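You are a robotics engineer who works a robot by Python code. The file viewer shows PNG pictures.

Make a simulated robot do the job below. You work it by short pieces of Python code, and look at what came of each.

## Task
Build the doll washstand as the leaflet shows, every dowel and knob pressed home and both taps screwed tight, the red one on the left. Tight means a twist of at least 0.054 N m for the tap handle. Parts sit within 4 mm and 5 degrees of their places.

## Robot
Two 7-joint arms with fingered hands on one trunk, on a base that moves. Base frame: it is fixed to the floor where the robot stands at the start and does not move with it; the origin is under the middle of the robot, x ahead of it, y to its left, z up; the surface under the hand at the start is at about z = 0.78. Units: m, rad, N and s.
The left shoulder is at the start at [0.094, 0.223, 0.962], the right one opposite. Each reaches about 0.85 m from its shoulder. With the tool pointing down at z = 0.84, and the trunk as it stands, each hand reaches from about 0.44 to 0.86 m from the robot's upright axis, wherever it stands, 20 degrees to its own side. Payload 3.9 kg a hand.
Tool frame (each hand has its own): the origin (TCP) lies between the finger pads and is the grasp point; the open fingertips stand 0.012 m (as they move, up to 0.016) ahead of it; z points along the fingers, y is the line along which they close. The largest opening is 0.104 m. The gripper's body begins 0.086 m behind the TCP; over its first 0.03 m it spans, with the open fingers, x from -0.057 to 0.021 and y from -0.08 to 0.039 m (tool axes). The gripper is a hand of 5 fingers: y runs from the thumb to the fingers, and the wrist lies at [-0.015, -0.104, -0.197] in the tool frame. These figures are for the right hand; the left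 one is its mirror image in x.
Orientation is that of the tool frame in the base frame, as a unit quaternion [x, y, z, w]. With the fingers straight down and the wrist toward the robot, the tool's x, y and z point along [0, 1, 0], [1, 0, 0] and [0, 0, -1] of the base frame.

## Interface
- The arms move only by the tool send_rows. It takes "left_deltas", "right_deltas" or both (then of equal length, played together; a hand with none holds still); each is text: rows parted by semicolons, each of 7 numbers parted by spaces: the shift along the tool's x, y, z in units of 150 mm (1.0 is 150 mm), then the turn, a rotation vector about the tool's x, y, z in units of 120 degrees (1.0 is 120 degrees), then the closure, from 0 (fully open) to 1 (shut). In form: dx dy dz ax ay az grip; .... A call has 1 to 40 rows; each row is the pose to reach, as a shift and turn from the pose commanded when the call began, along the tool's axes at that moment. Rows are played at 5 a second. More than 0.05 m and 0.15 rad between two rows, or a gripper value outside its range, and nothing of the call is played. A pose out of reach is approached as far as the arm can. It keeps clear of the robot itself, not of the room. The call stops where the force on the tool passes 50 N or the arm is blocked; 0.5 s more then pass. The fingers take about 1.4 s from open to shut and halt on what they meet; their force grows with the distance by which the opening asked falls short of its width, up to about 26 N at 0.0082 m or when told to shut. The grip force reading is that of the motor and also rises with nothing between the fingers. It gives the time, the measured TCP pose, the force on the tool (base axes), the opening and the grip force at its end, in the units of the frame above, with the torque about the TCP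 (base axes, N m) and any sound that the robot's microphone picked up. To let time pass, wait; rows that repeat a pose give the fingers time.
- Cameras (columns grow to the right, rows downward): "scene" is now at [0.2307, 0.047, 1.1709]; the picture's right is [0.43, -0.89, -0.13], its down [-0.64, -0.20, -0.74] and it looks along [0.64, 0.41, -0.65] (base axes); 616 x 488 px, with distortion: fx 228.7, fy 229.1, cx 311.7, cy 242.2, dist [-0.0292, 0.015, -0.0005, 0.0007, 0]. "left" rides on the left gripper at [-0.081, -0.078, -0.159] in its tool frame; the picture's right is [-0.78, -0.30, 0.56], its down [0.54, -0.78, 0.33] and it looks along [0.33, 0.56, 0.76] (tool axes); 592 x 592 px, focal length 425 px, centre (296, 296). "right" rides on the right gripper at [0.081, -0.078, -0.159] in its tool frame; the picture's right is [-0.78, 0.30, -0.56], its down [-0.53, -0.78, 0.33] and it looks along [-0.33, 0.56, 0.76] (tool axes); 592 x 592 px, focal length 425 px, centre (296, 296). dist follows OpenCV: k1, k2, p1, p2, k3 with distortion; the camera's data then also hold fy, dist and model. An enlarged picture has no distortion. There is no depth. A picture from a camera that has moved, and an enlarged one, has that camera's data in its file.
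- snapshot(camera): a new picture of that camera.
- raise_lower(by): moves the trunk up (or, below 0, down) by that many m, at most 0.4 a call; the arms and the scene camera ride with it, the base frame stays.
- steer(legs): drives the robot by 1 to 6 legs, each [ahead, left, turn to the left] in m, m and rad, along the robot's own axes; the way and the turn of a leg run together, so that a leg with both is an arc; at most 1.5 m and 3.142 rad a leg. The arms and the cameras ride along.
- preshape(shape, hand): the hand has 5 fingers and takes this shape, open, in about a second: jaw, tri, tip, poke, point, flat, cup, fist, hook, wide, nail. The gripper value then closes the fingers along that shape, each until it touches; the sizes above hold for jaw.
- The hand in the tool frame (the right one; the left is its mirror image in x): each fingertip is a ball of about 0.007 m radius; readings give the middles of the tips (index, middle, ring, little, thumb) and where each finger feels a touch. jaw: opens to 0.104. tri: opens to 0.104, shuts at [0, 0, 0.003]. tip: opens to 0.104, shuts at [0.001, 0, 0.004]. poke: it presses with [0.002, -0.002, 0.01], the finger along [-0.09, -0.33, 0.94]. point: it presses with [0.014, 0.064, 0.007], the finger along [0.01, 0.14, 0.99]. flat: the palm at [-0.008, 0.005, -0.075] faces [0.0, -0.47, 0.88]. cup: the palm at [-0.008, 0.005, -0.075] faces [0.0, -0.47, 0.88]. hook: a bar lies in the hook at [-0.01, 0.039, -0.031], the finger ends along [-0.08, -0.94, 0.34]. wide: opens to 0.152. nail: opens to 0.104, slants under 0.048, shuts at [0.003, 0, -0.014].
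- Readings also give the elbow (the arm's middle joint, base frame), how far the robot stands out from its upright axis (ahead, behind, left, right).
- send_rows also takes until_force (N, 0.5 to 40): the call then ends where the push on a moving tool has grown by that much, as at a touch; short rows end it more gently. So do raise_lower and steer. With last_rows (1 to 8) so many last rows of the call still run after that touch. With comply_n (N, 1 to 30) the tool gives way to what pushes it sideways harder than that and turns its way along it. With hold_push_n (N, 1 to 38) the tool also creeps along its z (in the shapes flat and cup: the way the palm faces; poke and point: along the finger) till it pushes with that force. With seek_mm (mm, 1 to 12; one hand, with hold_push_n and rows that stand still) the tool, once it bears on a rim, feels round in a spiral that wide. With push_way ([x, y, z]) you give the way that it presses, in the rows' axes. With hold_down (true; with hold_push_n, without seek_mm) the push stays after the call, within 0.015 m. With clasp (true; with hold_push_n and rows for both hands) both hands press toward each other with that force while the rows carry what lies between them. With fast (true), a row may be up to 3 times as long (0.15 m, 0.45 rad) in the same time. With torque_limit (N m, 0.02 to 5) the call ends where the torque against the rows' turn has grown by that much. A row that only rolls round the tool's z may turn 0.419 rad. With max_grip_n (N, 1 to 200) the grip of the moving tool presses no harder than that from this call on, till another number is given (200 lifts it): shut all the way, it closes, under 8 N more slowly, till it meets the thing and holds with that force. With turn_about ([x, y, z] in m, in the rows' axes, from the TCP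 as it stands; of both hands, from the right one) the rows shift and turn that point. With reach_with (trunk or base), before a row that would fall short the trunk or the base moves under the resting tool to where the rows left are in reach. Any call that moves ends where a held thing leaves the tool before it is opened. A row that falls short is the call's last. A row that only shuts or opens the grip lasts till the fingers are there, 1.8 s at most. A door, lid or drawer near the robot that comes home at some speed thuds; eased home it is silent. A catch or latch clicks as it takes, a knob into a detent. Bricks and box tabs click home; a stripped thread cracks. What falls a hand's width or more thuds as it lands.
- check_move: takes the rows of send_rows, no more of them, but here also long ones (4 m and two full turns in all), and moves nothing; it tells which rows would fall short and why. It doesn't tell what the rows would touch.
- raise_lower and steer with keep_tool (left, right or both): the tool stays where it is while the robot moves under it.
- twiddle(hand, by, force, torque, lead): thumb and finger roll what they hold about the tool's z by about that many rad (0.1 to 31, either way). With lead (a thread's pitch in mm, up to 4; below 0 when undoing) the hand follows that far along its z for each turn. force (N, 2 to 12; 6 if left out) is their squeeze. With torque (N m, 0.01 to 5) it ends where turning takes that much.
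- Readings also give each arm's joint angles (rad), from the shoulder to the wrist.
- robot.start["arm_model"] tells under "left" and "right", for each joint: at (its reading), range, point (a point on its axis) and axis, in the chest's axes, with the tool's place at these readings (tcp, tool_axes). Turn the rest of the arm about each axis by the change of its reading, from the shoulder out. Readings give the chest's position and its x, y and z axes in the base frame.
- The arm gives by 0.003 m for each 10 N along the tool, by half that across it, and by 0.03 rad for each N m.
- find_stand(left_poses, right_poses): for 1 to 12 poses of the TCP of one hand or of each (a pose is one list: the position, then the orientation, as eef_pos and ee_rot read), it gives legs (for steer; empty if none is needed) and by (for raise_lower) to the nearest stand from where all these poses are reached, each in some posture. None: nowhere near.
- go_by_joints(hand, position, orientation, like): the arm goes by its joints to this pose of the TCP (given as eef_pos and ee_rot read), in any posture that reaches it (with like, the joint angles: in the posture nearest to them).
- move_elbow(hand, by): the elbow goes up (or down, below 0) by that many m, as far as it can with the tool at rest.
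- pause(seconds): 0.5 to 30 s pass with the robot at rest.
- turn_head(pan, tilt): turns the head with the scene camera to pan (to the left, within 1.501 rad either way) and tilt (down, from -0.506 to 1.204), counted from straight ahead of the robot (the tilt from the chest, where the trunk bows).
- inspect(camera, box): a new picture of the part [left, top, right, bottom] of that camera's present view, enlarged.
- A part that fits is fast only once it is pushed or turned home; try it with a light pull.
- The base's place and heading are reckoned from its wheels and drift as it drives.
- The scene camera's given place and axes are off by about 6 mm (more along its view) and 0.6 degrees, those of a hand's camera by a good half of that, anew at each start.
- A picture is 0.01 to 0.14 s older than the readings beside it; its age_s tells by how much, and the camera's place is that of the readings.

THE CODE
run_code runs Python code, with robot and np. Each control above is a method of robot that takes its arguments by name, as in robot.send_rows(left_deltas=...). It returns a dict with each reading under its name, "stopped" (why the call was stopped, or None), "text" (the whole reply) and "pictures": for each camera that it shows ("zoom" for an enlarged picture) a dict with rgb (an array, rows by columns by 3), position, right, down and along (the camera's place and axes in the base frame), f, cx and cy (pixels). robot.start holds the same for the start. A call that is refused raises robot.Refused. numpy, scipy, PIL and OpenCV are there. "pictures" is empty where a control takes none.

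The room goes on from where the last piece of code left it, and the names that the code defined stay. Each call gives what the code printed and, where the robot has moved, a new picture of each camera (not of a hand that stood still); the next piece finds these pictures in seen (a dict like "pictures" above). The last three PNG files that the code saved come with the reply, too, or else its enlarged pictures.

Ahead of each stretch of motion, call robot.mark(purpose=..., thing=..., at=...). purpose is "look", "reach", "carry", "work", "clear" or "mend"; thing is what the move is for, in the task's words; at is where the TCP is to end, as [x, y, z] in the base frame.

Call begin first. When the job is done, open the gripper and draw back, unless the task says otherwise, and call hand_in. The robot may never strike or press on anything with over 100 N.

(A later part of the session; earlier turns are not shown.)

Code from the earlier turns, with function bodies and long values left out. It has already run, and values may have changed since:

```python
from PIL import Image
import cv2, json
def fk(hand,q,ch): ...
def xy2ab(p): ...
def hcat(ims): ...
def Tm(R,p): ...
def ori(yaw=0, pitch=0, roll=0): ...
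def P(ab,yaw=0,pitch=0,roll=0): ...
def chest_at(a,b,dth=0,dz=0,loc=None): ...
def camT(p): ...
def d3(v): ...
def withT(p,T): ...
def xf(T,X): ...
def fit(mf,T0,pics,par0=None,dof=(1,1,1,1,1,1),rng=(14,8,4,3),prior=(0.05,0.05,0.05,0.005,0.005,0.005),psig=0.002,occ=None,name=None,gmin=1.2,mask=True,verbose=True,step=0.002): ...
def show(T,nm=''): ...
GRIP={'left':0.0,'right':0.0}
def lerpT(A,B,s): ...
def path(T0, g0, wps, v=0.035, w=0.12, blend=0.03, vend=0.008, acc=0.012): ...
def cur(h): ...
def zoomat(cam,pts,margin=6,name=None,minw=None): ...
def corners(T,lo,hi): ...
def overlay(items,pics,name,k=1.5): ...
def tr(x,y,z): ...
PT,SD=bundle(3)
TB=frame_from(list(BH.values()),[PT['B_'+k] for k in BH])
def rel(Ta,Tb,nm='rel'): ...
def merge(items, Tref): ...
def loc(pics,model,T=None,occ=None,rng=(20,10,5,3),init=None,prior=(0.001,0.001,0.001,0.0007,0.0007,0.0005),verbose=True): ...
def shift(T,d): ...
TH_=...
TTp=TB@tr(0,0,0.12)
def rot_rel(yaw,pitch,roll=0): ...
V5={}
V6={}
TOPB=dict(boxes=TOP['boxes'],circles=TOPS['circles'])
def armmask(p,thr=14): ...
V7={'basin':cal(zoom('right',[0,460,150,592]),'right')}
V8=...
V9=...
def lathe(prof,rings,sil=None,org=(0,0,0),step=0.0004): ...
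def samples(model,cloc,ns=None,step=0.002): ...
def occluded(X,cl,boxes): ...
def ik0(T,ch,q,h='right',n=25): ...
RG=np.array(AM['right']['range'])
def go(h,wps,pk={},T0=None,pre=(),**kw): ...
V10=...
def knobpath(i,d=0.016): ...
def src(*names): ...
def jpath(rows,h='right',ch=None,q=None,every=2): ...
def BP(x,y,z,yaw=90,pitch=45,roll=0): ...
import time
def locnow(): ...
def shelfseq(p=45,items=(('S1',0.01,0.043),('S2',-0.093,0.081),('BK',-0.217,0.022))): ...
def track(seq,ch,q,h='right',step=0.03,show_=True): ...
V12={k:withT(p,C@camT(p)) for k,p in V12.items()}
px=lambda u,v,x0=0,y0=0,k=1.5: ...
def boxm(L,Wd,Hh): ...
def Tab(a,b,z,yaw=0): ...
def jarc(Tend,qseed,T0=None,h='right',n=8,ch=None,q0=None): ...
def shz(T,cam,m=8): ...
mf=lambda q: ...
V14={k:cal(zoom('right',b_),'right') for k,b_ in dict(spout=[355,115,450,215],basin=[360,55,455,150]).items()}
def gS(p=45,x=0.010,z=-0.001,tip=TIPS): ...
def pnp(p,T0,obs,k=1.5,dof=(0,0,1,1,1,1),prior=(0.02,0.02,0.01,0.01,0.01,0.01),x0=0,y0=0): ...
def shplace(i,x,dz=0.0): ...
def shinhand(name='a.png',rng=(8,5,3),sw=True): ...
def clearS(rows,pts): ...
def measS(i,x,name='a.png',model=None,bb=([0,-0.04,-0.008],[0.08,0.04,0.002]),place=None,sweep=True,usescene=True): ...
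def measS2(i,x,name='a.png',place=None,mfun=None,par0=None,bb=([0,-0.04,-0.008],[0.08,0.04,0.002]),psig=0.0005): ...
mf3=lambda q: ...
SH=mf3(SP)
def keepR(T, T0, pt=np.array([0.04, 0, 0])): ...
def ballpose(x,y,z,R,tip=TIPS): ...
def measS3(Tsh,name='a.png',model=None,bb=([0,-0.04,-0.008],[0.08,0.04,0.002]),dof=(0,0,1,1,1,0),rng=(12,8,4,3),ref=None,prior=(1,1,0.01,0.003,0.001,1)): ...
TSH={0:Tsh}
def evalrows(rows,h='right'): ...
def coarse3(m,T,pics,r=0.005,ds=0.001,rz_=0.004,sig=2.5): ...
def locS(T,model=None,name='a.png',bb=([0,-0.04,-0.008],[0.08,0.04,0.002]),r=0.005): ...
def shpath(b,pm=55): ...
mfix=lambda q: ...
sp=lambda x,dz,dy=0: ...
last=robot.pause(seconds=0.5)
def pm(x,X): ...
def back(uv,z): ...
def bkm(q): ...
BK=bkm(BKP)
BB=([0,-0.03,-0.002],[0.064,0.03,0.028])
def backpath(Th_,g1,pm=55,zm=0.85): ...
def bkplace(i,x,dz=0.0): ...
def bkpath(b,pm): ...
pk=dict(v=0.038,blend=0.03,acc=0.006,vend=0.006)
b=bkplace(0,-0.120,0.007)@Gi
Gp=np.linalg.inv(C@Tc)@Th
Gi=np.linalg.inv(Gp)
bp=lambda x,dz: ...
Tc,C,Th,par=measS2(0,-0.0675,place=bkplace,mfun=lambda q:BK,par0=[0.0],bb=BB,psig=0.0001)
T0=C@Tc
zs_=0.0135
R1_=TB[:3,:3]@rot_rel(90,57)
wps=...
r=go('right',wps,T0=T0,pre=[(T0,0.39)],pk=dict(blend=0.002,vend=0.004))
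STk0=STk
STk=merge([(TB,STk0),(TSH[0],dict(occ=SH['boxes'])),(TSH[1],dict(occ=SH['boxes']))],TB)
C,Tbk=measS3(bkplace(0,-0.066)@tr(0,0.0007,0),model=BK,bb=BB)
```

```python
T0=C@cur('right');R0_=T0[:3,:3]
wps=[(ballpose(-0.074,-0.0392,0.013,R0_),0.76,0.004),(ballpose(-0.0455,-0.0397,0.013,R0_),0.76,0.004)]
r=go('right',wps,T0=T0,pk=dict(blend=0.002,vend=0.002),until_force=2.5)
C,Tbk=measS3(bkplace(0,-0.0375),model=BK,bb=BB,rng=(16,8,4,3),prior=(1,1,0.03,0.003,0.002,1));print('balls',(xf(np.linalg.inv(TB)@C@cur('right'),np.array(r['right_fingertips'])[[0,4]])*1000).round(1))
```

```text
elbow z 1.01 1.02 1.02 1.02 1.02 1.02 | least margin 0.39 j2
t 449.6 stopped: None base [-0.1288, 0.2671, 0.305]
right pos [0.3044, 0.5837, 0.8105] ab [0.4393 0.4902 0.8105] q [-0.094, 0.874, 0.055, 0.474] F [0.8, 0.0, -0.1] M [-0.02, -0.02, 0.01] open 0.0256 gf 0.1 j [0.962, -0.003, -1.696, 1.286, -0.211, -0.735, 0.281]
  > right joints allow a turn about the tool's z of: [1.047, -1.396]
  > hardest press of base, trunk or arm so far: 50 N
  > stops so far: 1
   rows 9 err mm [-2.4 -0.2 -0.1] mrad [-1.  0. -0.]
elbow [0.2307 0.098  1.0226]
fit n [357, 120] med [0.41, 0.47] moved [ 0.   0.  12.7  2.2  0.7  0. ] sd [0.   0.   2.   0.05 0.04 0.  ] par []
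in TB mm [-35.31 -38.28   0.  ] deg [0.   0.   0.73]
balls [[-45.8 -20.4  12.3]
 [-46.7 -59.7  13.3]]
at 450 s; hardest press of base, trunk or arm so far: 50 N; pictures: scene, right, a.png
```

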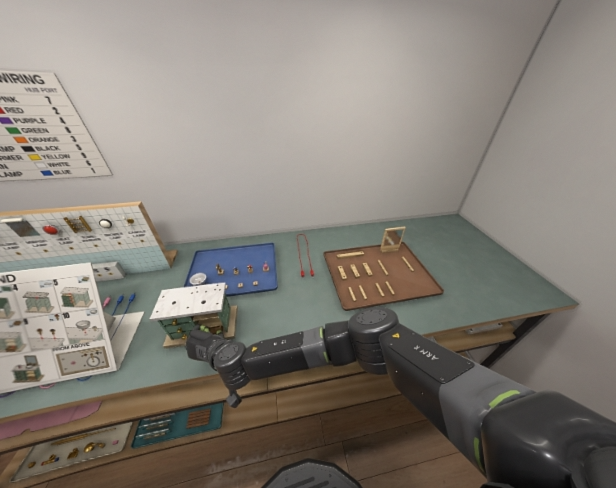

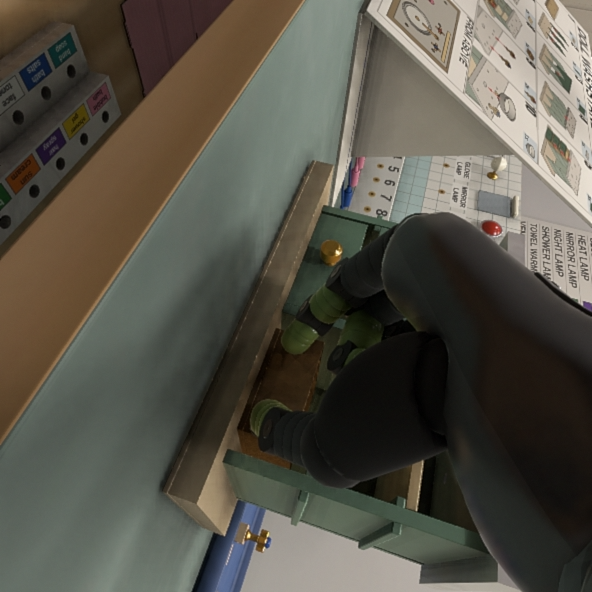

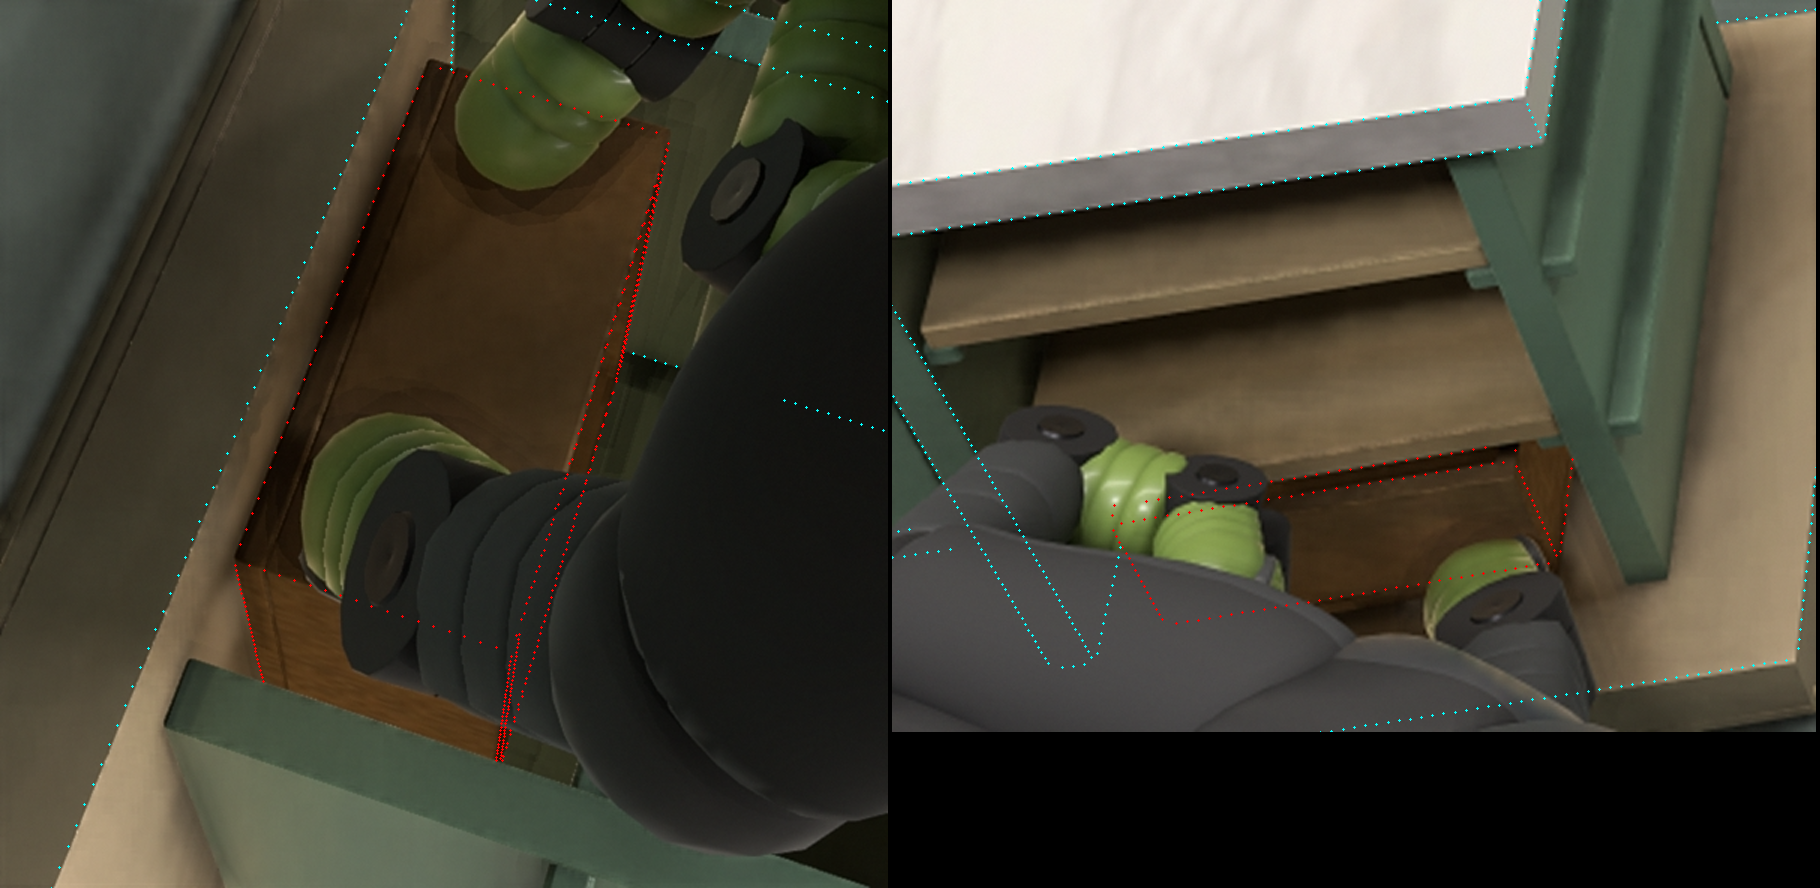

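```python
p=V12['taps'];Image.fromarray(hcat([cv2.resize(p['rgb'],None,fx=1.6,fy=1.6,interpolation=cv2.INTER_CUBIC),cv2.resize(V14['spout']['rgb'],None,fx=1.6,fy=1.6,interpolation=cv2.INTER_CUBIC)])).save('a.png')
print({k:(type(v).__name__, list(v.keys())[:8] if isinstance(v,dict) else len(v)) for k,v in dict(V5=V5,V6=V6,V7=V7,V8=V8,V9=V9,V10=V10).items()})
for k in('tapC','tapH','drain','k1'):print(k,xy2ab(PT[k]))
print(TH_);print(TOPB);rel(TB,TTp)
Image.fromarray(hcat([cv2.resize(V8[k]['rgb'],None,fx=1.5,fy=1.5,interpolation=cv2.INTER_CUBIC) for k in('tapC','tapH')])).save('b.png')
```

```text
{'V5': ('dict', ['knob', 'taps', 'cup', 'spout']), 'V6': ('dict', ['knob', 'taps', 'cup', 'spout']), 'V7': ('dict', ['basin']), 'V8': ('dict', ['spout', 'tapC', 'tapH', 'basin', 'k1', 'k2', 'k3']), 'V9': ('dict', ['spout', 'tapC', 'tapH']), 'V10': ('dict', ['basin', 'spout', 'tapC'])}
tapC [0.7066 0.4366 0.8175]
tapH [0.7051 0.3816 0.8176]
drain [0.6749 0.5673 0.7981]
k1 [0.6377 0.4732 0.8039]
{'LF': (-0.025, 0.078), 'LB': (0.025, 0.078), 'MF': (-0.025, 0), 'MB': (0.025, 0), 'RF': (-0.025, -0.078), 'RB': (0.025, -0.078), 'tapL': (0.028, -0.014), 'tapR': (0.028, -0.064), 'spout': (0.025, -0.039), 'mirL': (0.044, -0.009), 'mirR': (0.044, -0.069), 'cup': (-0.002, 0.042), 'basin': (-0.013, -0.039)}
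{'boxes': [([-0.046, -0.09, -0.01], [0.052, 0.09, 0])], 'circles': [((-0.025, 0.078, 0), (0, 0, 1), 0.0029), ((0.025, 0.078, 0), (0, 0, 1), 0.0029), ((-0.025, 0, 0), (0, 0, 1), 0.0029), ((0.025, 0, 0), (0, 0, 1), 0.0029), ((-0.025, -0.078, 0), (0, 0, 1), 0.0029), ((0.025, -0.078, 0), (0, 0, 1), 0.0029), ((0.028, -0.014, 0), (0, 0, 1), 0.0027), ((0.028, -0.064, 0), (0, 0, 1), 0.0027), ((0.025, -0.039, 0), (0, 0, 1), 0.0027), ((0.044, -0.009, 0), (0, 0, 1), 0.0027), ((0.044, -0.069, 0), (0, 0, 1), 0.0027), ((-0.002, 0.042, 0), (0, 0, 1), 0.0052), ((-0.013, -0.039, 0), (0, 0, 1), 0.0057)]}
rel mm [ -0.   0. 120.] deg [ 0.  0. -0.]
at 450 s; hardest press of base, trunk or arm so far: 50 N; pictures: a.png, b.png
```

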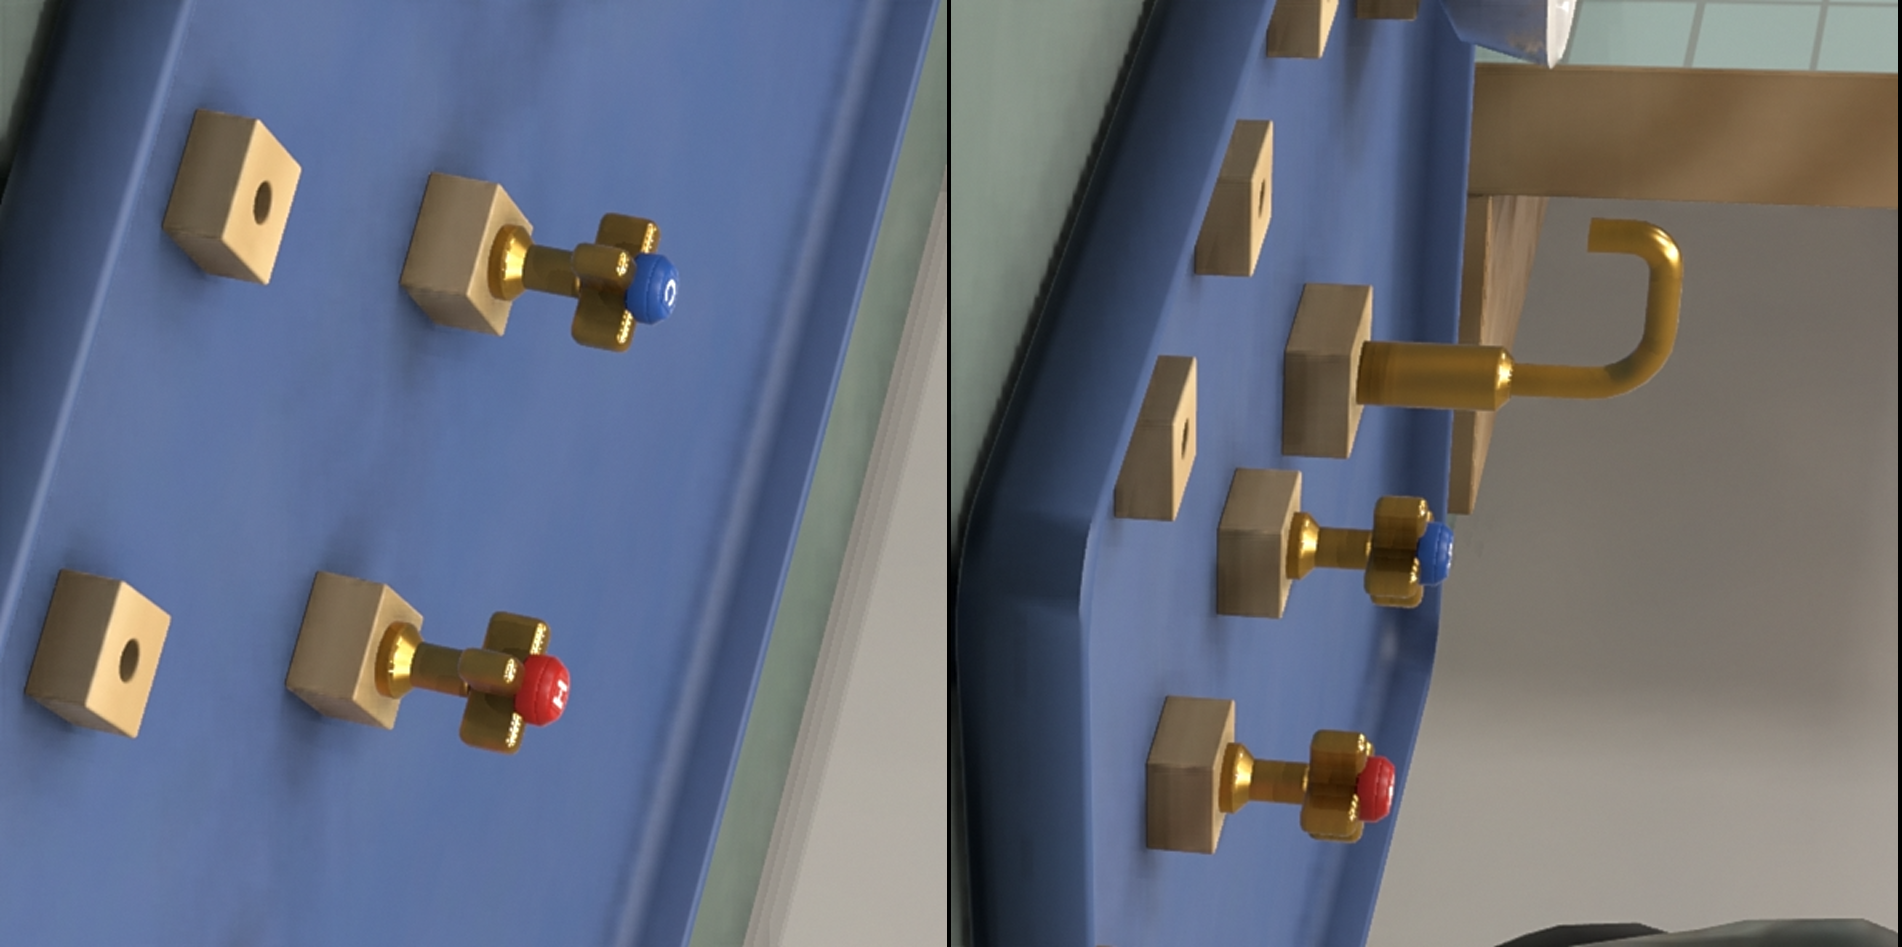

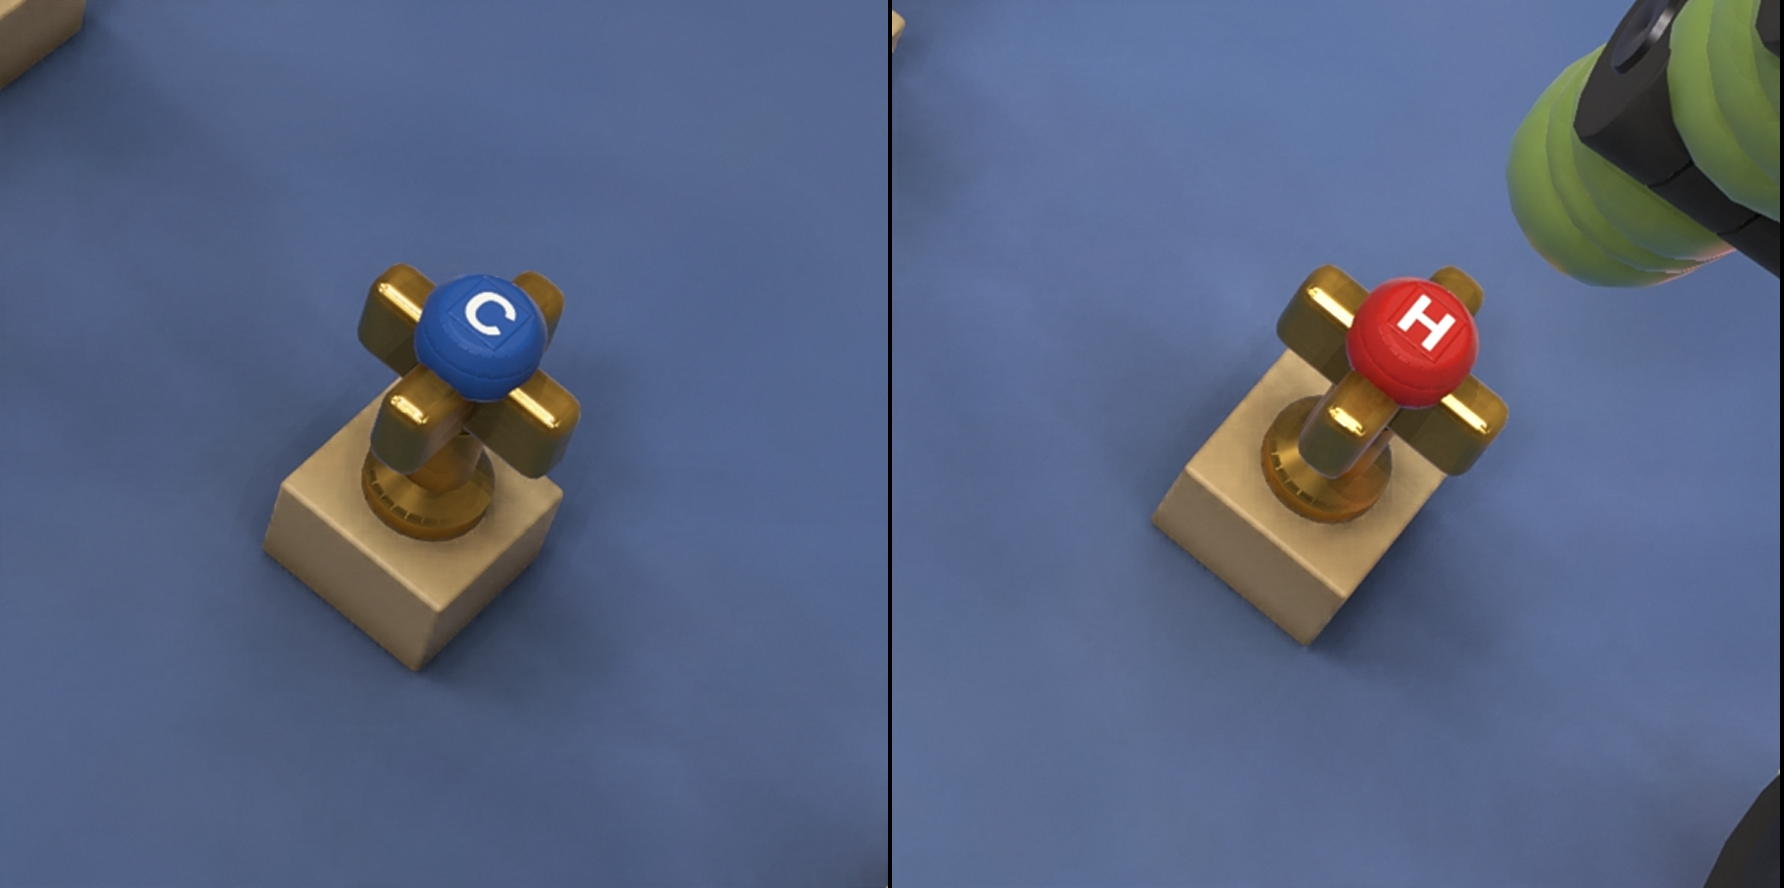

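```python
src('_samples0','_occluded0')
_samples1=samples
def samples(model,cloc,ns=None,step=0.002):
    has=any(len(model.get(k,[])) for k in('boxes','lines','cyls','circles','lathes'))
    if has: X,Tn,ns=_samples1(model,cloc,ns,step);X=[X];Tn=[Tn]
    else: X=[];Tn=[]
    for a,b_,r_,n_ in model.get('tubes',[]):
        a=np.array(a,float);b_=np.array(b_,float);t=(b_-a)/np.linalg.norm(b_-a);s=(np.arange(n_)+0.5)/n_;M=a+s[:,None]*(b_-a)
        v=cloc-M;v-=(v@t)[:,None]*t;D=np.linalg.norm(v,axis=1,keepdims=True);v/=D;u=np.cross(t,v);c=np.minimum(r_/D,0.99)
        for sg in(-1,1): X.append(M+r_*(c*v+sg*np.sqrt(1-c*c)*u));Tn.append(np.tile(t,(n_,1)))
    return np.vstack(X),np.vstack(Tn),ns
_occluded1=occluded
def occluded(X,cl,boxes):
    o=_occluded1(X,cl,[b for b in boxes if not(isinstance(b,dict) and 'rb' in b)])
    rbs=[b for b in boxes if isinstance(b,dict) and 'rb' in b]
    if rbs:
        d=cl-X;d/=np.linalg.norm(d,axis=1,keepdims=True);Q=X[:,None]+np.arange(0.0,0.03,0.0004)[None,:,None]*d[:,None]
        for b in rbs:
            lo,hi,r_=b['rb'];o|=(np.linalg.norm(Q-np.clip(Q,lo,hi),axis=2)<r_-0.00004).any(1)
    return o
def rbox(lo,hi,r_,step=0.0006):
    lo=np.array(lo)+r_;hi=np.array(hi)-r_;tb=[]
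    for k in range(3):
        i,j=[m for m in range(3) if m!=k]
        for u in(lo,hi):
            for v in(lo,hi):
                a=lo.copy();a[i]=u[i];a[j]=v[j];b_=a.copy();b_[k]=hi[k];tb.append((a,b_,r_,{0:10,1:10,2:8}[k] if hi[k]-lo[k]>0.003 else 2))
    return tb,dict(rb=(lo,hi,r_))
def tapm(q,holder_=True,peg=None):
    hw,hh,rc,hc,rs,z1,z2,La,ta,rcap,zc,zt=q
    prof=[(rc,0),(rc,hc),(rs,hc+0.002),(rs,z1),(rs,z2),(rcap,z2+1e-5),(rcap,zc),(rcap*0.9,zc+(zt-zc)*0.55),(rcap*0.6,zt)]
    m=lathe(prof,rings=[0,1,6],sil=[0,2,5,6]);tb=[];oc=[]
    if peg: m2=lathe([(peg[0],-peg[1]),(peg[0],0)],rings=[0],sil=[0]);m['lathes']+=m2['lathes'];m['occ']+=m2['occ']
    for lo,hi in(([-La,-ta,z1],[La,ta,z2]),([-ta,-La,z1],[ta,La,z2])):
        t,o=rbox(lo,hi,0.0014);tb+=t;oc.append(o)
    m['tubes']=tb;m['occ']=m['occ']+oc
    if holder_: m['boxes']=[([-hw,-hw,-hh],[hw,hw,0])]
    return m
q0_=[0.0074,0.0095,0.005,0.0015,0.003,0.011,0.019,0.009,0.002,0.0046,0.0205,0.023]
Tt_=Tab(0.7051,0.3816,0.7946,-1.7);pics=[V12['taps'],V14['spout'],V8['tapH']];Ts=[]
p=V12['taps'];hw=0.0074
T1=pnp(p,Tt_,[((-hw,hw,0),(386,585)),((-hw,hw,-0.0095),(316,571)),((-hw,-hw,-0.0095),(286,685)),((-hw,-hw,0),(352,703)),((hw,-hw,0),(391,729))],k=1.6,dof=(0,0,0,1,1,1),prior=(1,1,1,0.002,0.002,0.001));show(T1)
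p=V14['spout']
T2=pnp(p,T1,[((-hw,hw,0),(1233,700)),((-hw,hw,-0.0095),(1168,697)),((-hw,-hw,-0.0095),(1146,763)),((hw,-hw,-0.0095),(1147,849)),((hw,-hw,0),(1213,853))],k=1.6,x0=951,dof=(0,0,0,1,1,1),prior=(1,1,1,0.002,0.002,0.002));show(T2)
p=V8['tapH']
T3=pnp(p,Tab(0.7015,0.390,0.7946,0),[((-hw,hw,0),(1188,467)),((-hw,hw,-0.0095),(1152,520)),((-hw,-hw,-0.0095),(1305,645)),((-hw,-hw,0),(1343,597)),((0,0,0.023),(1426,322))],k=1.5,x0=892,dof=(0,0,1,1,1,1),prior=(1,1,0.05,0.002,0.002,0.001));show(T3)
pics=[withT(p,T1@np.linalg.inv(T)@camT(p)) for p,T in zip(pics,(T1,T2,T3))]
for it in range(2):
    T,par=fit(tapm,T1,pics,par0=q0_ if it==0 else par,dof=(0,0,0,0,0,0),rng=(8,5,3),step=0.0005,gmin=0.8,mask=False,psig=0.001)
    for i,p in enumerate(pics):
        Ti,_=fit(tapm(par),T1,[p],dof=(0,0,1,1,1,1),rng=(5,3),step=0.0005,gmin=0.8,mask=False,prior=(1,1,0.02,0.0005,0.0005,0.0005),verbose=False);pics[i]=withT(p,T1@np.linalg.inv(Ti)@camT(p))
TAPQ=par;overlay([(T1,tapm(par))],pics,'a.png',k=1.6)
```

```text
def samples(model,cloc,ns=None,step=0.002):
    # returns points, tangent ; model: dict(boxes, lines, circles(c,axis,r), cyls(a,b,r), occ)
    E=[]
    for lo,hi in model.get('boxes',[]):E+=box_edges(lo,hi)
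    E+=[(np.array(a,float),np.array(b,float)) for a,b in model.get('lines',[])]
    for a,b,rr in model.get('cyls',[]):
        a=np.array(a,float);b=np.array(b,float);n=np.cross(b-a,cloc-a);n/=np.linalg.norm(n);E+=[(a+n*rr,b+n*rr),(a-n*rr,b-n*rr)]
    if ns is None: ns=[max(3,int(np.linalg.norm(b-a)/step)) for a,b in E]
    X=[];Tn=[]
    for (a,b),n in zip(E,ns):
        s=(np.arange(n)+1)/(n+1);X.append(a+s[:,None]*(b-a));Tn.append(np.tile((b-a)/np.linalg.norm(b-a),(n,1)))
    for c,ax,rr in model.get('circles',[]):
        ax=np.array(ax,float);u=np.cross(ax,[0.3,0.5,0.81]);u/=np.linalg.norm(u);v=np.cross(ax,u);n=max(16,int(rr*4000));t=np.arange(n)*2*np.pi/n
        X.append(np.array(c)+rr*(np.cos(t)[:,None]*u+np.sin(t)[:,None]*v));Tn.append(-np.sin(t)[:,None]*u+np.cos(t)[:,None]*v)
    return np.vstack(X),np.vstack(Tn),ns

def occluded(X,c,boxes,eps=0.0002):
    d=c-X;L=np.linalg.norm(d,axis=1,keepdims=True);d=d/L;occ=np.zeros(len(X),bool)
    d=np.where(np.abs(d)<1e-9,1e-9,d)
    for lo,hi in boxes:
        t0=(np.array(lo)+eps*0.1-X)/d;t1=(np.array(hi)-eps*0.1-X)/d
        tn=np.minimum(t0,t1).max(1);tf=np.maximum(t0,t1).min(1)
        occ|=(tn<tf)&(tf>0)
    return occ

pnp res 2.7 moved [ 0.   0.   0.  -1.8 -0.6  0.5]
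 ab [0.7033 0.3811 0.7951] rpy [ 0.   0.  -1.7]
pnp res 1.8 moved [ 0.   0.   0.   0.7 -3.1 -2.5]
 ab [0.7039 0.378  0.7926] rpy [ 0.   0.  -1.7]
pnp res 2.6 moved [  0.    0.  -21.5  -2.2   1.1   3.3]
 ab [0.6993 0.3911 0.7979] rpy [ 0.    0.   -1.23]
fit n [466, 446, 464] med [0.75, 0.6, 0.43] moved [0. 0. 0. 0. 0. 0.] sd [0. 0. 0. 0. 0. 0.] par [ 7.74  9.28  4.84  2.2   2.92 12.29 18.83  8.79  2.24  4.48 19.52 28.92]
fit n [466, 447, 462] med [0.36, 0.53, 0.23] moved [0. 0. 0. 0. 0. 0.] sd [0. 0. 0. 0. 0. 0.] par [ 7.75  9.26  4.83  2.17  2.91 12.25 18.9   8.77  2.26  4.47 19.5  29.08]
at 450 s; hardest press of base, trunk or arm so far: 50 N; pictures: a.png
```

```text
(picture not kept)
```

```python
TAPQ=np.array([0.00775,0.0093,0.00485,0.002,0.0029,0.0122,0.019,0.0088,0.00225,0.0045,0.0205,0.023])
TAPH=tapm(TAPQ);TAP=tapm(TAPQ,False);TAPP=tapm(TAPQ,False,peg=(0.0024,0.007))
TT={'H':Tab(0.7040,0.3812,0.7946,-1.7),'C':Tab(0.7056,0.4362,0.7946,-1.7)}
def hole(k,z=0.0): return TB@tr(TH_[k][0],TH_[k][1],0.12+z)
def VP(T,z,yaw,pitch=0): return Tm(ori(yaw,pitch),T[:3,3]+[0,0,z])
def topseq(y0=110,y1=0):
    s=[]
    for k,hk in(('H','tapL'),('C','tapR')):
        s+=[(k+'up',VP(TT[k],0.17,45)),(k,VP(TT[k],0.019,45)),(k+'up',VP(TT[k],0.17,60)),(k+'pl',VP(hole(hk),0.028,y0)),(k+'turn',VP(hole(hk),0.02,y1)),(k+'off',VP(hole(hk),0.06,y1))]
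    Tb_=Tab(0.675,0.567,0.80);Ts_=Tab(0.707,0.491,0.795);Tc_=Tab(0.702,0.326,0.793)
    s+=[('Bup',VP(Tb_,0.17,20)),('B',VP(Tb_,0.01,20)),('Bup',VP(Tb_,0.17,20)),('Bpl',VP(hole('basin'),0.015,20))]
    s+=[('Sup',VP(Ts_,0.19,90,10)),('S',VP(Ts_,0.04,90,10)),('Sup',VP(Ts_,0.19,90,10)),('Spl',VP(hole('spout'),0.04,90,10))]
    s+=[('Cup',VP(Tc_,0.19,0)),('Cu',VP(Tc_,0.017,0)),('Cup',VP(Tc_,0.19,0)),('Cpl',VP(hole('cup'),0.017,0))]
    return s
LOC3=locnow();res=[];t0=time.time();qn=np.array(last['right_joint angles']);print(LOC3[0])
for b_ in(0.36,0.43,0.50):
  for th in(25,35,45):
    for dz in(-0.05,0,0.05):
        ch=chest_at(-0.045,b_,th,dz,loc=LOC3)
        w_,q_,o_=track(topseq(),ch,np.array([1.0,0.4,-1.3,1.4,0.3,-1.4,0.9]),step=0.06,show_=False)
        res.append((round(float(w_),2),b_,th,dz,round(float(min(x[2] for x in o_)),2),round(float(min(x[3] for x in o_)),3),[(x[0],int(x[1][1])) for x in o_ if x[1][0]<=w_+1e-6]))
for x in sorted(res)[::-1][:12]: print(x)
print(time.time()-t0)
```

```text
[-0.0248 -0.0006  1.2135]
(0.27, 0.43, 45, 0.05, 1.09, 0.041, [('Cpl', 6)])
(0.25, 0.5, 45, 0.05, 1.1, 0.048, [('Bpl', 4)])
(0.23, 0.5, 35, 0, 1.06, 0.035, [('Cpl', 6)])
(0.18, 0.5, 45, 0, 1.06, 0.054, [('Bpl', 4)])
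(0.17, 0.43, 45, 0, 1.06, 0.057, [('Cpl', 6)])
(0.16, 0.36, 45, 0, 1.06, 0.042, [('Hoff', 6)])
(0.14, 0.5, 45, -0.05, 1.01, 0.027, [('Bpl', 4)])
(0.14, 0.5, 35, -0.05, 1.01, 0.052, [('Cpl', 6)])
(0.13, 0.43, 35, -0.05, 1.01, 0.038, [('Cpl', 6)])
(0.08, 0.36, 45, -0.05, 1.01, 0.057, [('Hoff', 6)])
(0.07, 0.43, 45, -0.05, 1.01, 0.067, [('Cpl', 6)])
(-1.0, 0.5, 35, 0.05, 1.09, 0.016, [])
15.859378576278687
at 450 s; hardest press of base, trunk or arm so far: 50 N; pictures: none, as the robot has not moved
```

```python
for st in((-0.045,0.46,40,0.0),(-0.045,0.40,35,0.03)):
    ch=chest_at(*st,loc=LOC3);print(st,'shoulder',xy2ab(fk('right',qn,ch)[2][1]))
    seq=[('Hup',VP(TT['H'],0.17,45)),('H',VP(TT['H'],0.019,45)),('Hup',VP(TT['H'],0.17,60))]+[('y%d'%y,VP(hole('tapL'),0.025,y)) for y in(90,120,150,180,150,120,90,60,30,0,-30)]
    track(seq,ch,np.array([1.0,0.4,-1.3,1.4,0.3,-1.4,0.9]))
```

```text
(-0.045, 0.46, 40, 0.0) shoulder [0.1109 0.2959 1.2133]
Hup      q [ 1.03  1.26 -0.97  1.26  1.49 -0.94 -0.16] m 0.63 j6 sv 0.088 elbow [0.39 0.13 1.16] 
H        q [ 0.8   1.1  -1.02  1.04  1.58 -0.64 -0.34] m 1.00 j4 sv 0.061 elbow [0.39 0.16 1.11] 
Hup      q [ 1.04  1.2  -0.92  1.11  1.69 -1.05 -0.59] m 0.96 j6 sv 0.067 elbow [0.4  0.14 1.16] 
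y90      q [ 0.94  1.2  -0.99  1.72  1.65 -0.99 -0.51] m 0.80 j4 sv 0.090 elbow [0.39 0.14 1.14] 
y120     q [ 1.01  1.06 -0.97  1.46  1.87 -1.33 -1.14] m 0.68 j6 sv 0.109 elbow [0.41 0.18 1.13] 
y150     q [ 1.12  0.88 -1.02  1.22  1.88 -1.69 -1.61] m 0.32 j6 sv 0.101 elbow [0.42 0.24 1.12] 
y180     q [ 1.22  0.73 -1.11  1.05  1.79 -1.97 -2.07] m 0.04 j6 sv 0.089 elbow [0.43 0.29 1.13] 
y150     q [ 1.12  0.88 -1.01  1.22  1.88 -1.69 -1.61] m 0.08 j6 sv 0.091 elbow [0.42 0.24 1.12] 
y120     q [ 1.01  1.06 -0.96  1.46  1.87 -1.33 -1.13] m 0.38 j6 sv 0.104 elbow [0.41 0.18 1.13] 
y90      q [ 0.94  1.2  -0.99  1.72  1.65 -0.99 -0.51] m 0.75 j6 sv 0.104 elbow [0.39 0.14 1.14] 
y60      q [ 0.93  1.25 -1.03  1.93  1.15 -0.93  0.34] m 0.59 j4 sv 0.094 elbow [0.38 0.13 1.15] 
y30      q [ 0.92  1.17 -1.03  2.04  0.77 -1.26  1.05] m 0.48 j4 sv 0.100 elbow [0.39 0.15 1.13] 
y0       q [ 0.95  1.   -1.03  2.02  0.61 -1.69  1.52] m 0.31 j6 sv 0.131 elbow [0.4  0.2  1.11] 
y-30     q [ 0.97  0.81 -1.    1.87  0.58 -2.06  1.91] m -0.05 j6 sv 0.150 elbow [0.41 0.25 1.08] 
(-0.045, 0.4, 35, 0.03) shoulder [0.096  0.2229 1.2433]
Hup      q [ 1.11  0.96 -1.    1.12  1.32 -0.96 -0.11] m 0.65 j6 sv 0.083 elbow [0.4  0.12 1.16] 
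H        q [ 0.92  0.77 -1.    0.79  1.41 -0.68 -0.37] m 0.76 j4 sv 0.053 elbow [0.38 0.16 1.1 ] 
Hup      q [ 1.13  0.9  -0.95  0.96  1.53 -1.04 -0.56] m 0.82 j4 sv 0.059 elbow [0.4  0.13 1.16] 
y90      q [ 1.01  0.87 -1.03  1.52  1.49 -1.04 -0.49] m 0.97 j6 sv 0.082 elbow [0.39 0.14 1.13] 
y120     q [ 1.09  0.73 -1.02  1.22  1.74 -1.34 -1.16] m 0.67 j6 sv 0.099 elbow [0.4  0.19 1.13] 
y150     q [ 1.21  0.55 -1.08  0.89  1.78 -1.68 -1.7 ] m 0.33 j6 sv 0.075 elbow [0.41 0.25 1.14] 
y180     q [ 1.32  0.34 -1.21  0.56  1.69 -1.94 -2.27] m 0.07 j6 sv 0.044 elbow [0.4  0.32 1.17] 
y150     q [ 1.2   0.55 -1.08  0.89  1.78 -1.68 -1.7 ] m 0.11 j6 sv 0.050 elbow [0.41 0.25 1.14] 
y120     q [ 1.09  0.73 -1.02  1.22  1.75 -1.34 -1.16] m 0.39 j6 sv 0.081 elbow [0.4  0.19 1.13] 
y90      q [ 1.02  0.87 -1.05  1.52  1.5  -1.03 -0.49] m 0.74 j6 sv 0.102 elbow [0.39 0.14 1.13] 
y60      q [ 0.99  0.91 -1.09  1.73  1.02 -1.    0.34] m 0.79 j4 sv 0.098 elbow [0.39 0.13 1.13] 
y30      q [ 0.97  0.83 -1.08  1.82  0.64 -1.31  1.  ] m 0.70 j4 sv 0.108 elbow [0.39 0.15 1.11] 
y0       q [ 0.97  0.67 -1.07  1.76  0.47 -1.69  1.45] m 0.32 j6 sv 0.139 elbow [0.39 0.2  1.1 ] 
y-30     q [ 0.99  0.48 -1.02  1.58  0.4  -2.01  1.81] m -0.00 j6 sv 0.144 elbow [0.38 0.26 1.08]
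at 450 s; hardest press of base, trunk or arm so far: 50 N; pictures: none, as the robot has not moved
```

```python
T0=cur('right');Tw=P([0.57,0.335,0.93],50,0)
wps=[(shift(T0,[-0.04,-0.01,0.012]),0.76,0.02),(P([0.41,0.37,0.87],80,42),0.74),(Tw,0.7)]
rows=path(T0,GRIP['right'],wps,v=0.04,blend=0.03);print(len(rows));q=jpath(rows,every=3)
print(clearS(rows,np.array([[0,0.035,0.004],[-0.05,0.04,-0.035],[-0.058,0.04,-0.09]])))
for s_ in np.linspace(0,1,6):
    ch=chest_at(-0.0587+s_*(0.0587-0.045),0.2908+s_*(0.44-0.2908),3.15+s_*(38-3.15),0,loc=LOC3);q,p,J=ik0(Tw,ch,q);m=np.minimum(q-RG[:,0],RG[:,1]-q);print(q.round(2),'m %.2f'%m.min(),xy2ab(p[3]).round(2))
def topseq(y0=110,y1=30):
    s=[]
    for k,hk in(('H','tapL'),('C','tapR')):
        s+=[(k+'up',VP(TT[k],0.06,45)),(k,VP(TT[k],0.019,45)),(k+'up',VP(TT[k],0.17,60)),(k+'pl',VP(hole(hk),0.028,y0)),(k+'turn',VP(hole(hk),0.02,y1)),(k+'off',VP(hole(hk),0.06,y1))]
    Tb_=Tab(0.675,0.567,0.80);Ts_=Tab(0.707,0.491,0.795);Tc_=Tab(0.702,0.326,0.793)
    s+=[('Bup',VP(Tb_,0.17,45)),('B',VP(Tb_,0.01,45)),('Bup',VP(Tb_,0.17,45)),('Bpl',VP(hole('basin'),0.015,45))]
    s+=[('Sup',VP(Ts_,0.19,90,15)),('S',VP(Ts_,0.04,90,15)),('Sup',VP(Ts_,0.19,90,15)),('Spl',VP(hole('spout'),0.04,90,15))]
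    s+=[('Cup',VP(Tc_,0.19,45)),('Cu',VP(Tc_,0.017,45)),('Cup',VP(Tc_,0.19,45)),('Cpl',VP(hole('cup'),0.017,45))]
    return s
track(topseq(),ch,q);
```

```text
15
0 tcp [0.426 0.487 0.815] q [ 0.96  0.01 -1.7   1.34 -0.21 -0.78  0.27] m 0.41 j2 elbow [0.23  0.098 1.019]
3 tcp [0.402 0.443 0.839] q [ 0.98  0.17 -1.68  1.62 -0.11 -0.87  0.27] m 0.57 j2 elbow [0.237 0.045 1.026]
6 tcp [0.428 0.366 0.877] q [ 1.11  0.41 -1.59  1.78  0.27 -0.81  0.29] m 0.74 j4 elbow [ 0.248 -0.031  1.072]
9 tcp [0.49  0.352 0.9  ] q [ 1.26  0.36 -1.55  1.52  0.78 -0.76  0.22] m 0.77 j2 elbow [ 0.27  -0.015  1.115]
12 tcp [0.55  0.339 0.922] q [ 1.35  0.25 -1.48  1.12  1.27 -0.82 -0.01] m 0.65 j2 elbow [0.285 0.022 1.141]
14 tcp [0.57  0.335 0.93 ] q [ 1.37  0.18 -1.43  0.93  1.4  -0.88 -0.11] m 0.58 j2 elbow [0.288 0.044 1.146]
[ 20.  37.  43.  41.  30.  38.  45.  49.  53.  58.  63.  73.  86.  97. 103.]
[ 1.37  0.18 -1.43  0.93  1.4  -0.88 -0.11] m 0.58 [0.29 0.04 1.15]
[ 1.36  0.47 -1.44  1.2   1.36 -0.87  0.02] m 0.88 [0.31 0.02 1.15]
[ 1.33  0.75 -1.44  1.41  1.33 -0.86  0.1 ] m 1.11 [0.32 0.01 1.15]
[ 1.3   1.02 -1.43  1.58  1.34 -0.82  0.14] m 0.93 [0.33 0.01 1.16]
[ 1.25  1.3  -1.43  1.72  1.37 -0.76  0.13] m 0.80 [0.33 0.01 1.18]
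[ 1.19  1.57 -1.45  1.82  1.45 -0.66  0.08] m 0.69 [0.32 0.02 1.21]
Hup      q [ 1.15  1.1  -1.43  1.09  1.66 -0.62 -0.23] m 0.79 j4 sv 0.060 elbow [0.4  0.14 1.15] 
H        q [ 1.07  1.04 -1.42  0.99  1.73 -0.55 -0.32] m 0.96 j4 sv 0.053 elbow [0.4  0.15 1.13] 
Hup      q [ 1.32  1.15 -1.32  1.07  1.81 -0.96 -0.58] m 0.99 j4 sv 0.059 elbow [0.4  0.13 1.18] 
Hpl      q [ 1.26  1.05 -1.32  1.49  1.93 -1.11 -0.97] m 0.90 j6 sv 0.085 elbow [0.41 0.16 1.16] 
Hturn    q [ 1.26  1.09 -1.43  1.97  0.79 -1.18  1.16] m 0.54 j4 sv 0.086 elbow [0.4  0.15 1.16] 
Hoff     q [ 1.33  1.11 -1.39  1.99  0.88 -1.25  1.11] m 0.52 j4 sv 0.121 elbow [0.41 0.15 1.18] 
Cup      q [ 1.17  0.99 -1.42  1.04  1.54 -0.65 -0.11] m 0.60 j4 sv 0.060 elbow [0.41 0.18 1.14] 
C        q [ 1.1   0.93 -1.41  0.94  1.59 -0.58 -0.19] m 0.91 j4 sv 0.053 elbow [0.41 0.19 1.12] 
Cup      q [ 1.34  1.03 -1.31  1.03  1.72 -0.95 -0.49] m 0.95 j4 sv 0.058 elbow [0.41 0.17 1.17] 
Cpl      q [ 1.2   1.18 -1.27  1.56  1.97 -1.13 -1.03] m 0.88 j6 sv 0.083 elbow [0.39 0.12 1.16] 
Cturn    q [ 1.18  1.25 -1.37  2.06  0.8  -1.12  1.11] m 0.46 j4 sv 0.084 elbow [0.38 0.1  1.17] 
Coff     q [ 1.25  1.27 -1.32  2.08  0.9  -1.2   1.06] m 0.43 j4 sv 0.115 elbow [0.38 0.1  1.18] 
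Bup      q [ 1.36  0.8  -1.3   1.15  1.24 -0.96  0.24] m 0.54 j4 sv 0.084 elbow [0.43 0.24 1.16] 
B        q [ 1.12  0.67 -1.34  0.89  1.24 -0.65  0.14] m 0.85 j4 sv 0.055 elbow [0.41 0.27 1.1 ] 
Bup      q [ 1.36  0.8  -1.31  1.15  1.24 -0.96  0.24] m 0.92 j4 sv 0.062 elbow [0.43 0.24 1.16] 
Bpl      q [ 1.16  1.23 -1.38  2.11  0.84 -1.03  0.92] m 0.40 j4 sv 0.091 elbow [0.38 0.1  1.16] 
Sup      q [ 1.37  0.91 -1.27  0.95  1.79 -1.03 -1.07] m 0.50 j4 sv 0.075 elbow [0.42 0.21 1.17] 
S        q [ 1.12  0.76 -1.22  0.7   1.9  -0.83 -1.36] m 0.66 j4 sv 0.053 elbow [0.41 0.24 1.11] 
Sup      q [ 1.38  0.91 -1.28  0.95  1.79 -1.02 -1.07] m 0.75 j4 sv 0.060 elbow [0.43 0.21 1.17] 
Spl      q [ 1.28  1.27 -1.41  1.92  1.37 -0.79 -0.31] m 0.59 j4 sv 0.082 elbow [0.38 0.1  1.18] 
Cup      q [ 1.33  1.31 -1.34  1.24  1.66 -0.91 -0.24] m 0.64 j4 sv 0.082 elbow [0.38 0.09 1.19] 
Cu       q [ 1.    1.14 -1.38  1.    1.88 -0.55 -0.5 ] m 0.96 j4 sv 0.055 elbow [0.39 0.13 1.13] 
Cup      q [ 1.35  1.31 -1.36  1.24  1.66 -0.9  -0.24] m 1.03 j4 sv 0.058 elbow [0.38 0.09 1.19] 
Cpl      q [ 1.3   0.98 -1.48  1.92  0.85 -1.08  0.97] m 0.59 j4 sv 0.085 elbow [0.42 0.18 1.16]
at 450 s; hardest press of base, trunk or arm so far: 50 N; pictures: none, as the robot has not moved
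```

```python
robot.mark(purpose='reach',thing='red tap',at=list(map(float,VP(TT['H'],0.018,45)[:3,3])))
r=go('right',wps,T0=T0,pk=dict(v=0.04,blend=0.03))
zs=armmask(zoomat('scene',corners(TB,[-0.056,-0.1,-0.014],[0.056,0.1,0.13])));zs2=zoomat('scene',corners(TB,[-0.045,-0.08,0],[-0.03,0.0,0.085]),margin=3)
(zs,),Cs=loc([zs],STk,rng=(8,5,3));zs2=withT(zs2,Cs@camT(zs2))
Tbk,_=fit(BK,Tbk,[zs2],dof=(0,0,1,1,1,0),rng=(8,4,3),step=0.001,gmin=0.5,occ=[(TB,STk)],mask=False);rel(TB,Tbk,'basket')
for i in(0,1):
    TSH[i],_=fit(SH,TSH[i],[zs2],dof=(0,0,1,1,1,0),rng=(8,4,3),step=0.001,gmin=0.5,occ=[(TB,STk0),(TSH[1-i],SH)],mask=False,prior=(1,1,0.01,0.003,0.001,1));rel(TB,TSH[i],'shelf')
overlay([(Tbk,BK),(TB,STk0),(TSH[0],SH),(TSH[1],SH)],[zs2],'a.png',k=2)
```

```text
elbow z 1.02 1.02 1.04 1.07 1.10 1.13 1.14 1.15 1.15 | least margin 0.41 j2
t 453.6 stopped: None base [-0.1288, 0.2671, 0.305]
right pos [0.4703, 0.4662, 0.9301] ab [0.571  0.3354 0.9301] q [0.221, 0.975, 0.0, 0.002] F [0.1, -0.8, -0.8] M [-0.03, 0.0, -0.03] open 0.0312 gf 0.1 j [1.358, 0.192, -1.405, 0.944, 1.375, -0.888, -0.099]
  > right joints allow a turn about the tool's z of: [1.745, -0.524]
  > hardest press of base, trunk or arm so far: 50 N
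  > stops so far: 1
   rows 15 err mm [ 0.3 -0.7  0.7] mrad [-2. -5. -0.]
elbow [0.2856 0.0404 1.1419]
fit n [1062] med [0.16] moved [-0.4 -3.2  1.8 -0.6 -0.9  0.6] sd [0.62 0.62 0.69 0.13 0.12 0.17] par []
fit n [196] med [0.31] moved [ 0.   0.  -1.1  0.2  0.4  0. ] sd [0.   0.   1.99 0.03 0.05 0.  ] par []
basket mm [-35.1  -37.89   0.  ] deg [0.   0.   0.67]
fit n [173] med [0.78] moved [ 0.   0.  -5.9  0.2  0.3  0. ] sd [0.   0.   1.82 0.05 0.05 0.  ] par []
shelf mm [-40.87 -39.86  43.2 ] deg [0.   0.   0.29]
fit n [159] med [0.49] moved [ 0.   0.  11.5  1.  -0.3  0. ] sd [0.   0.   1.76 0.04 0.06 0.  ] par []
shelf mm [-39.07 -39.64  81.5 ] deg [0.   0.   0.55]
at 454 s; hardest press of base, trunk or arm so far: 50 N; pictures: scene, right, a.png
```

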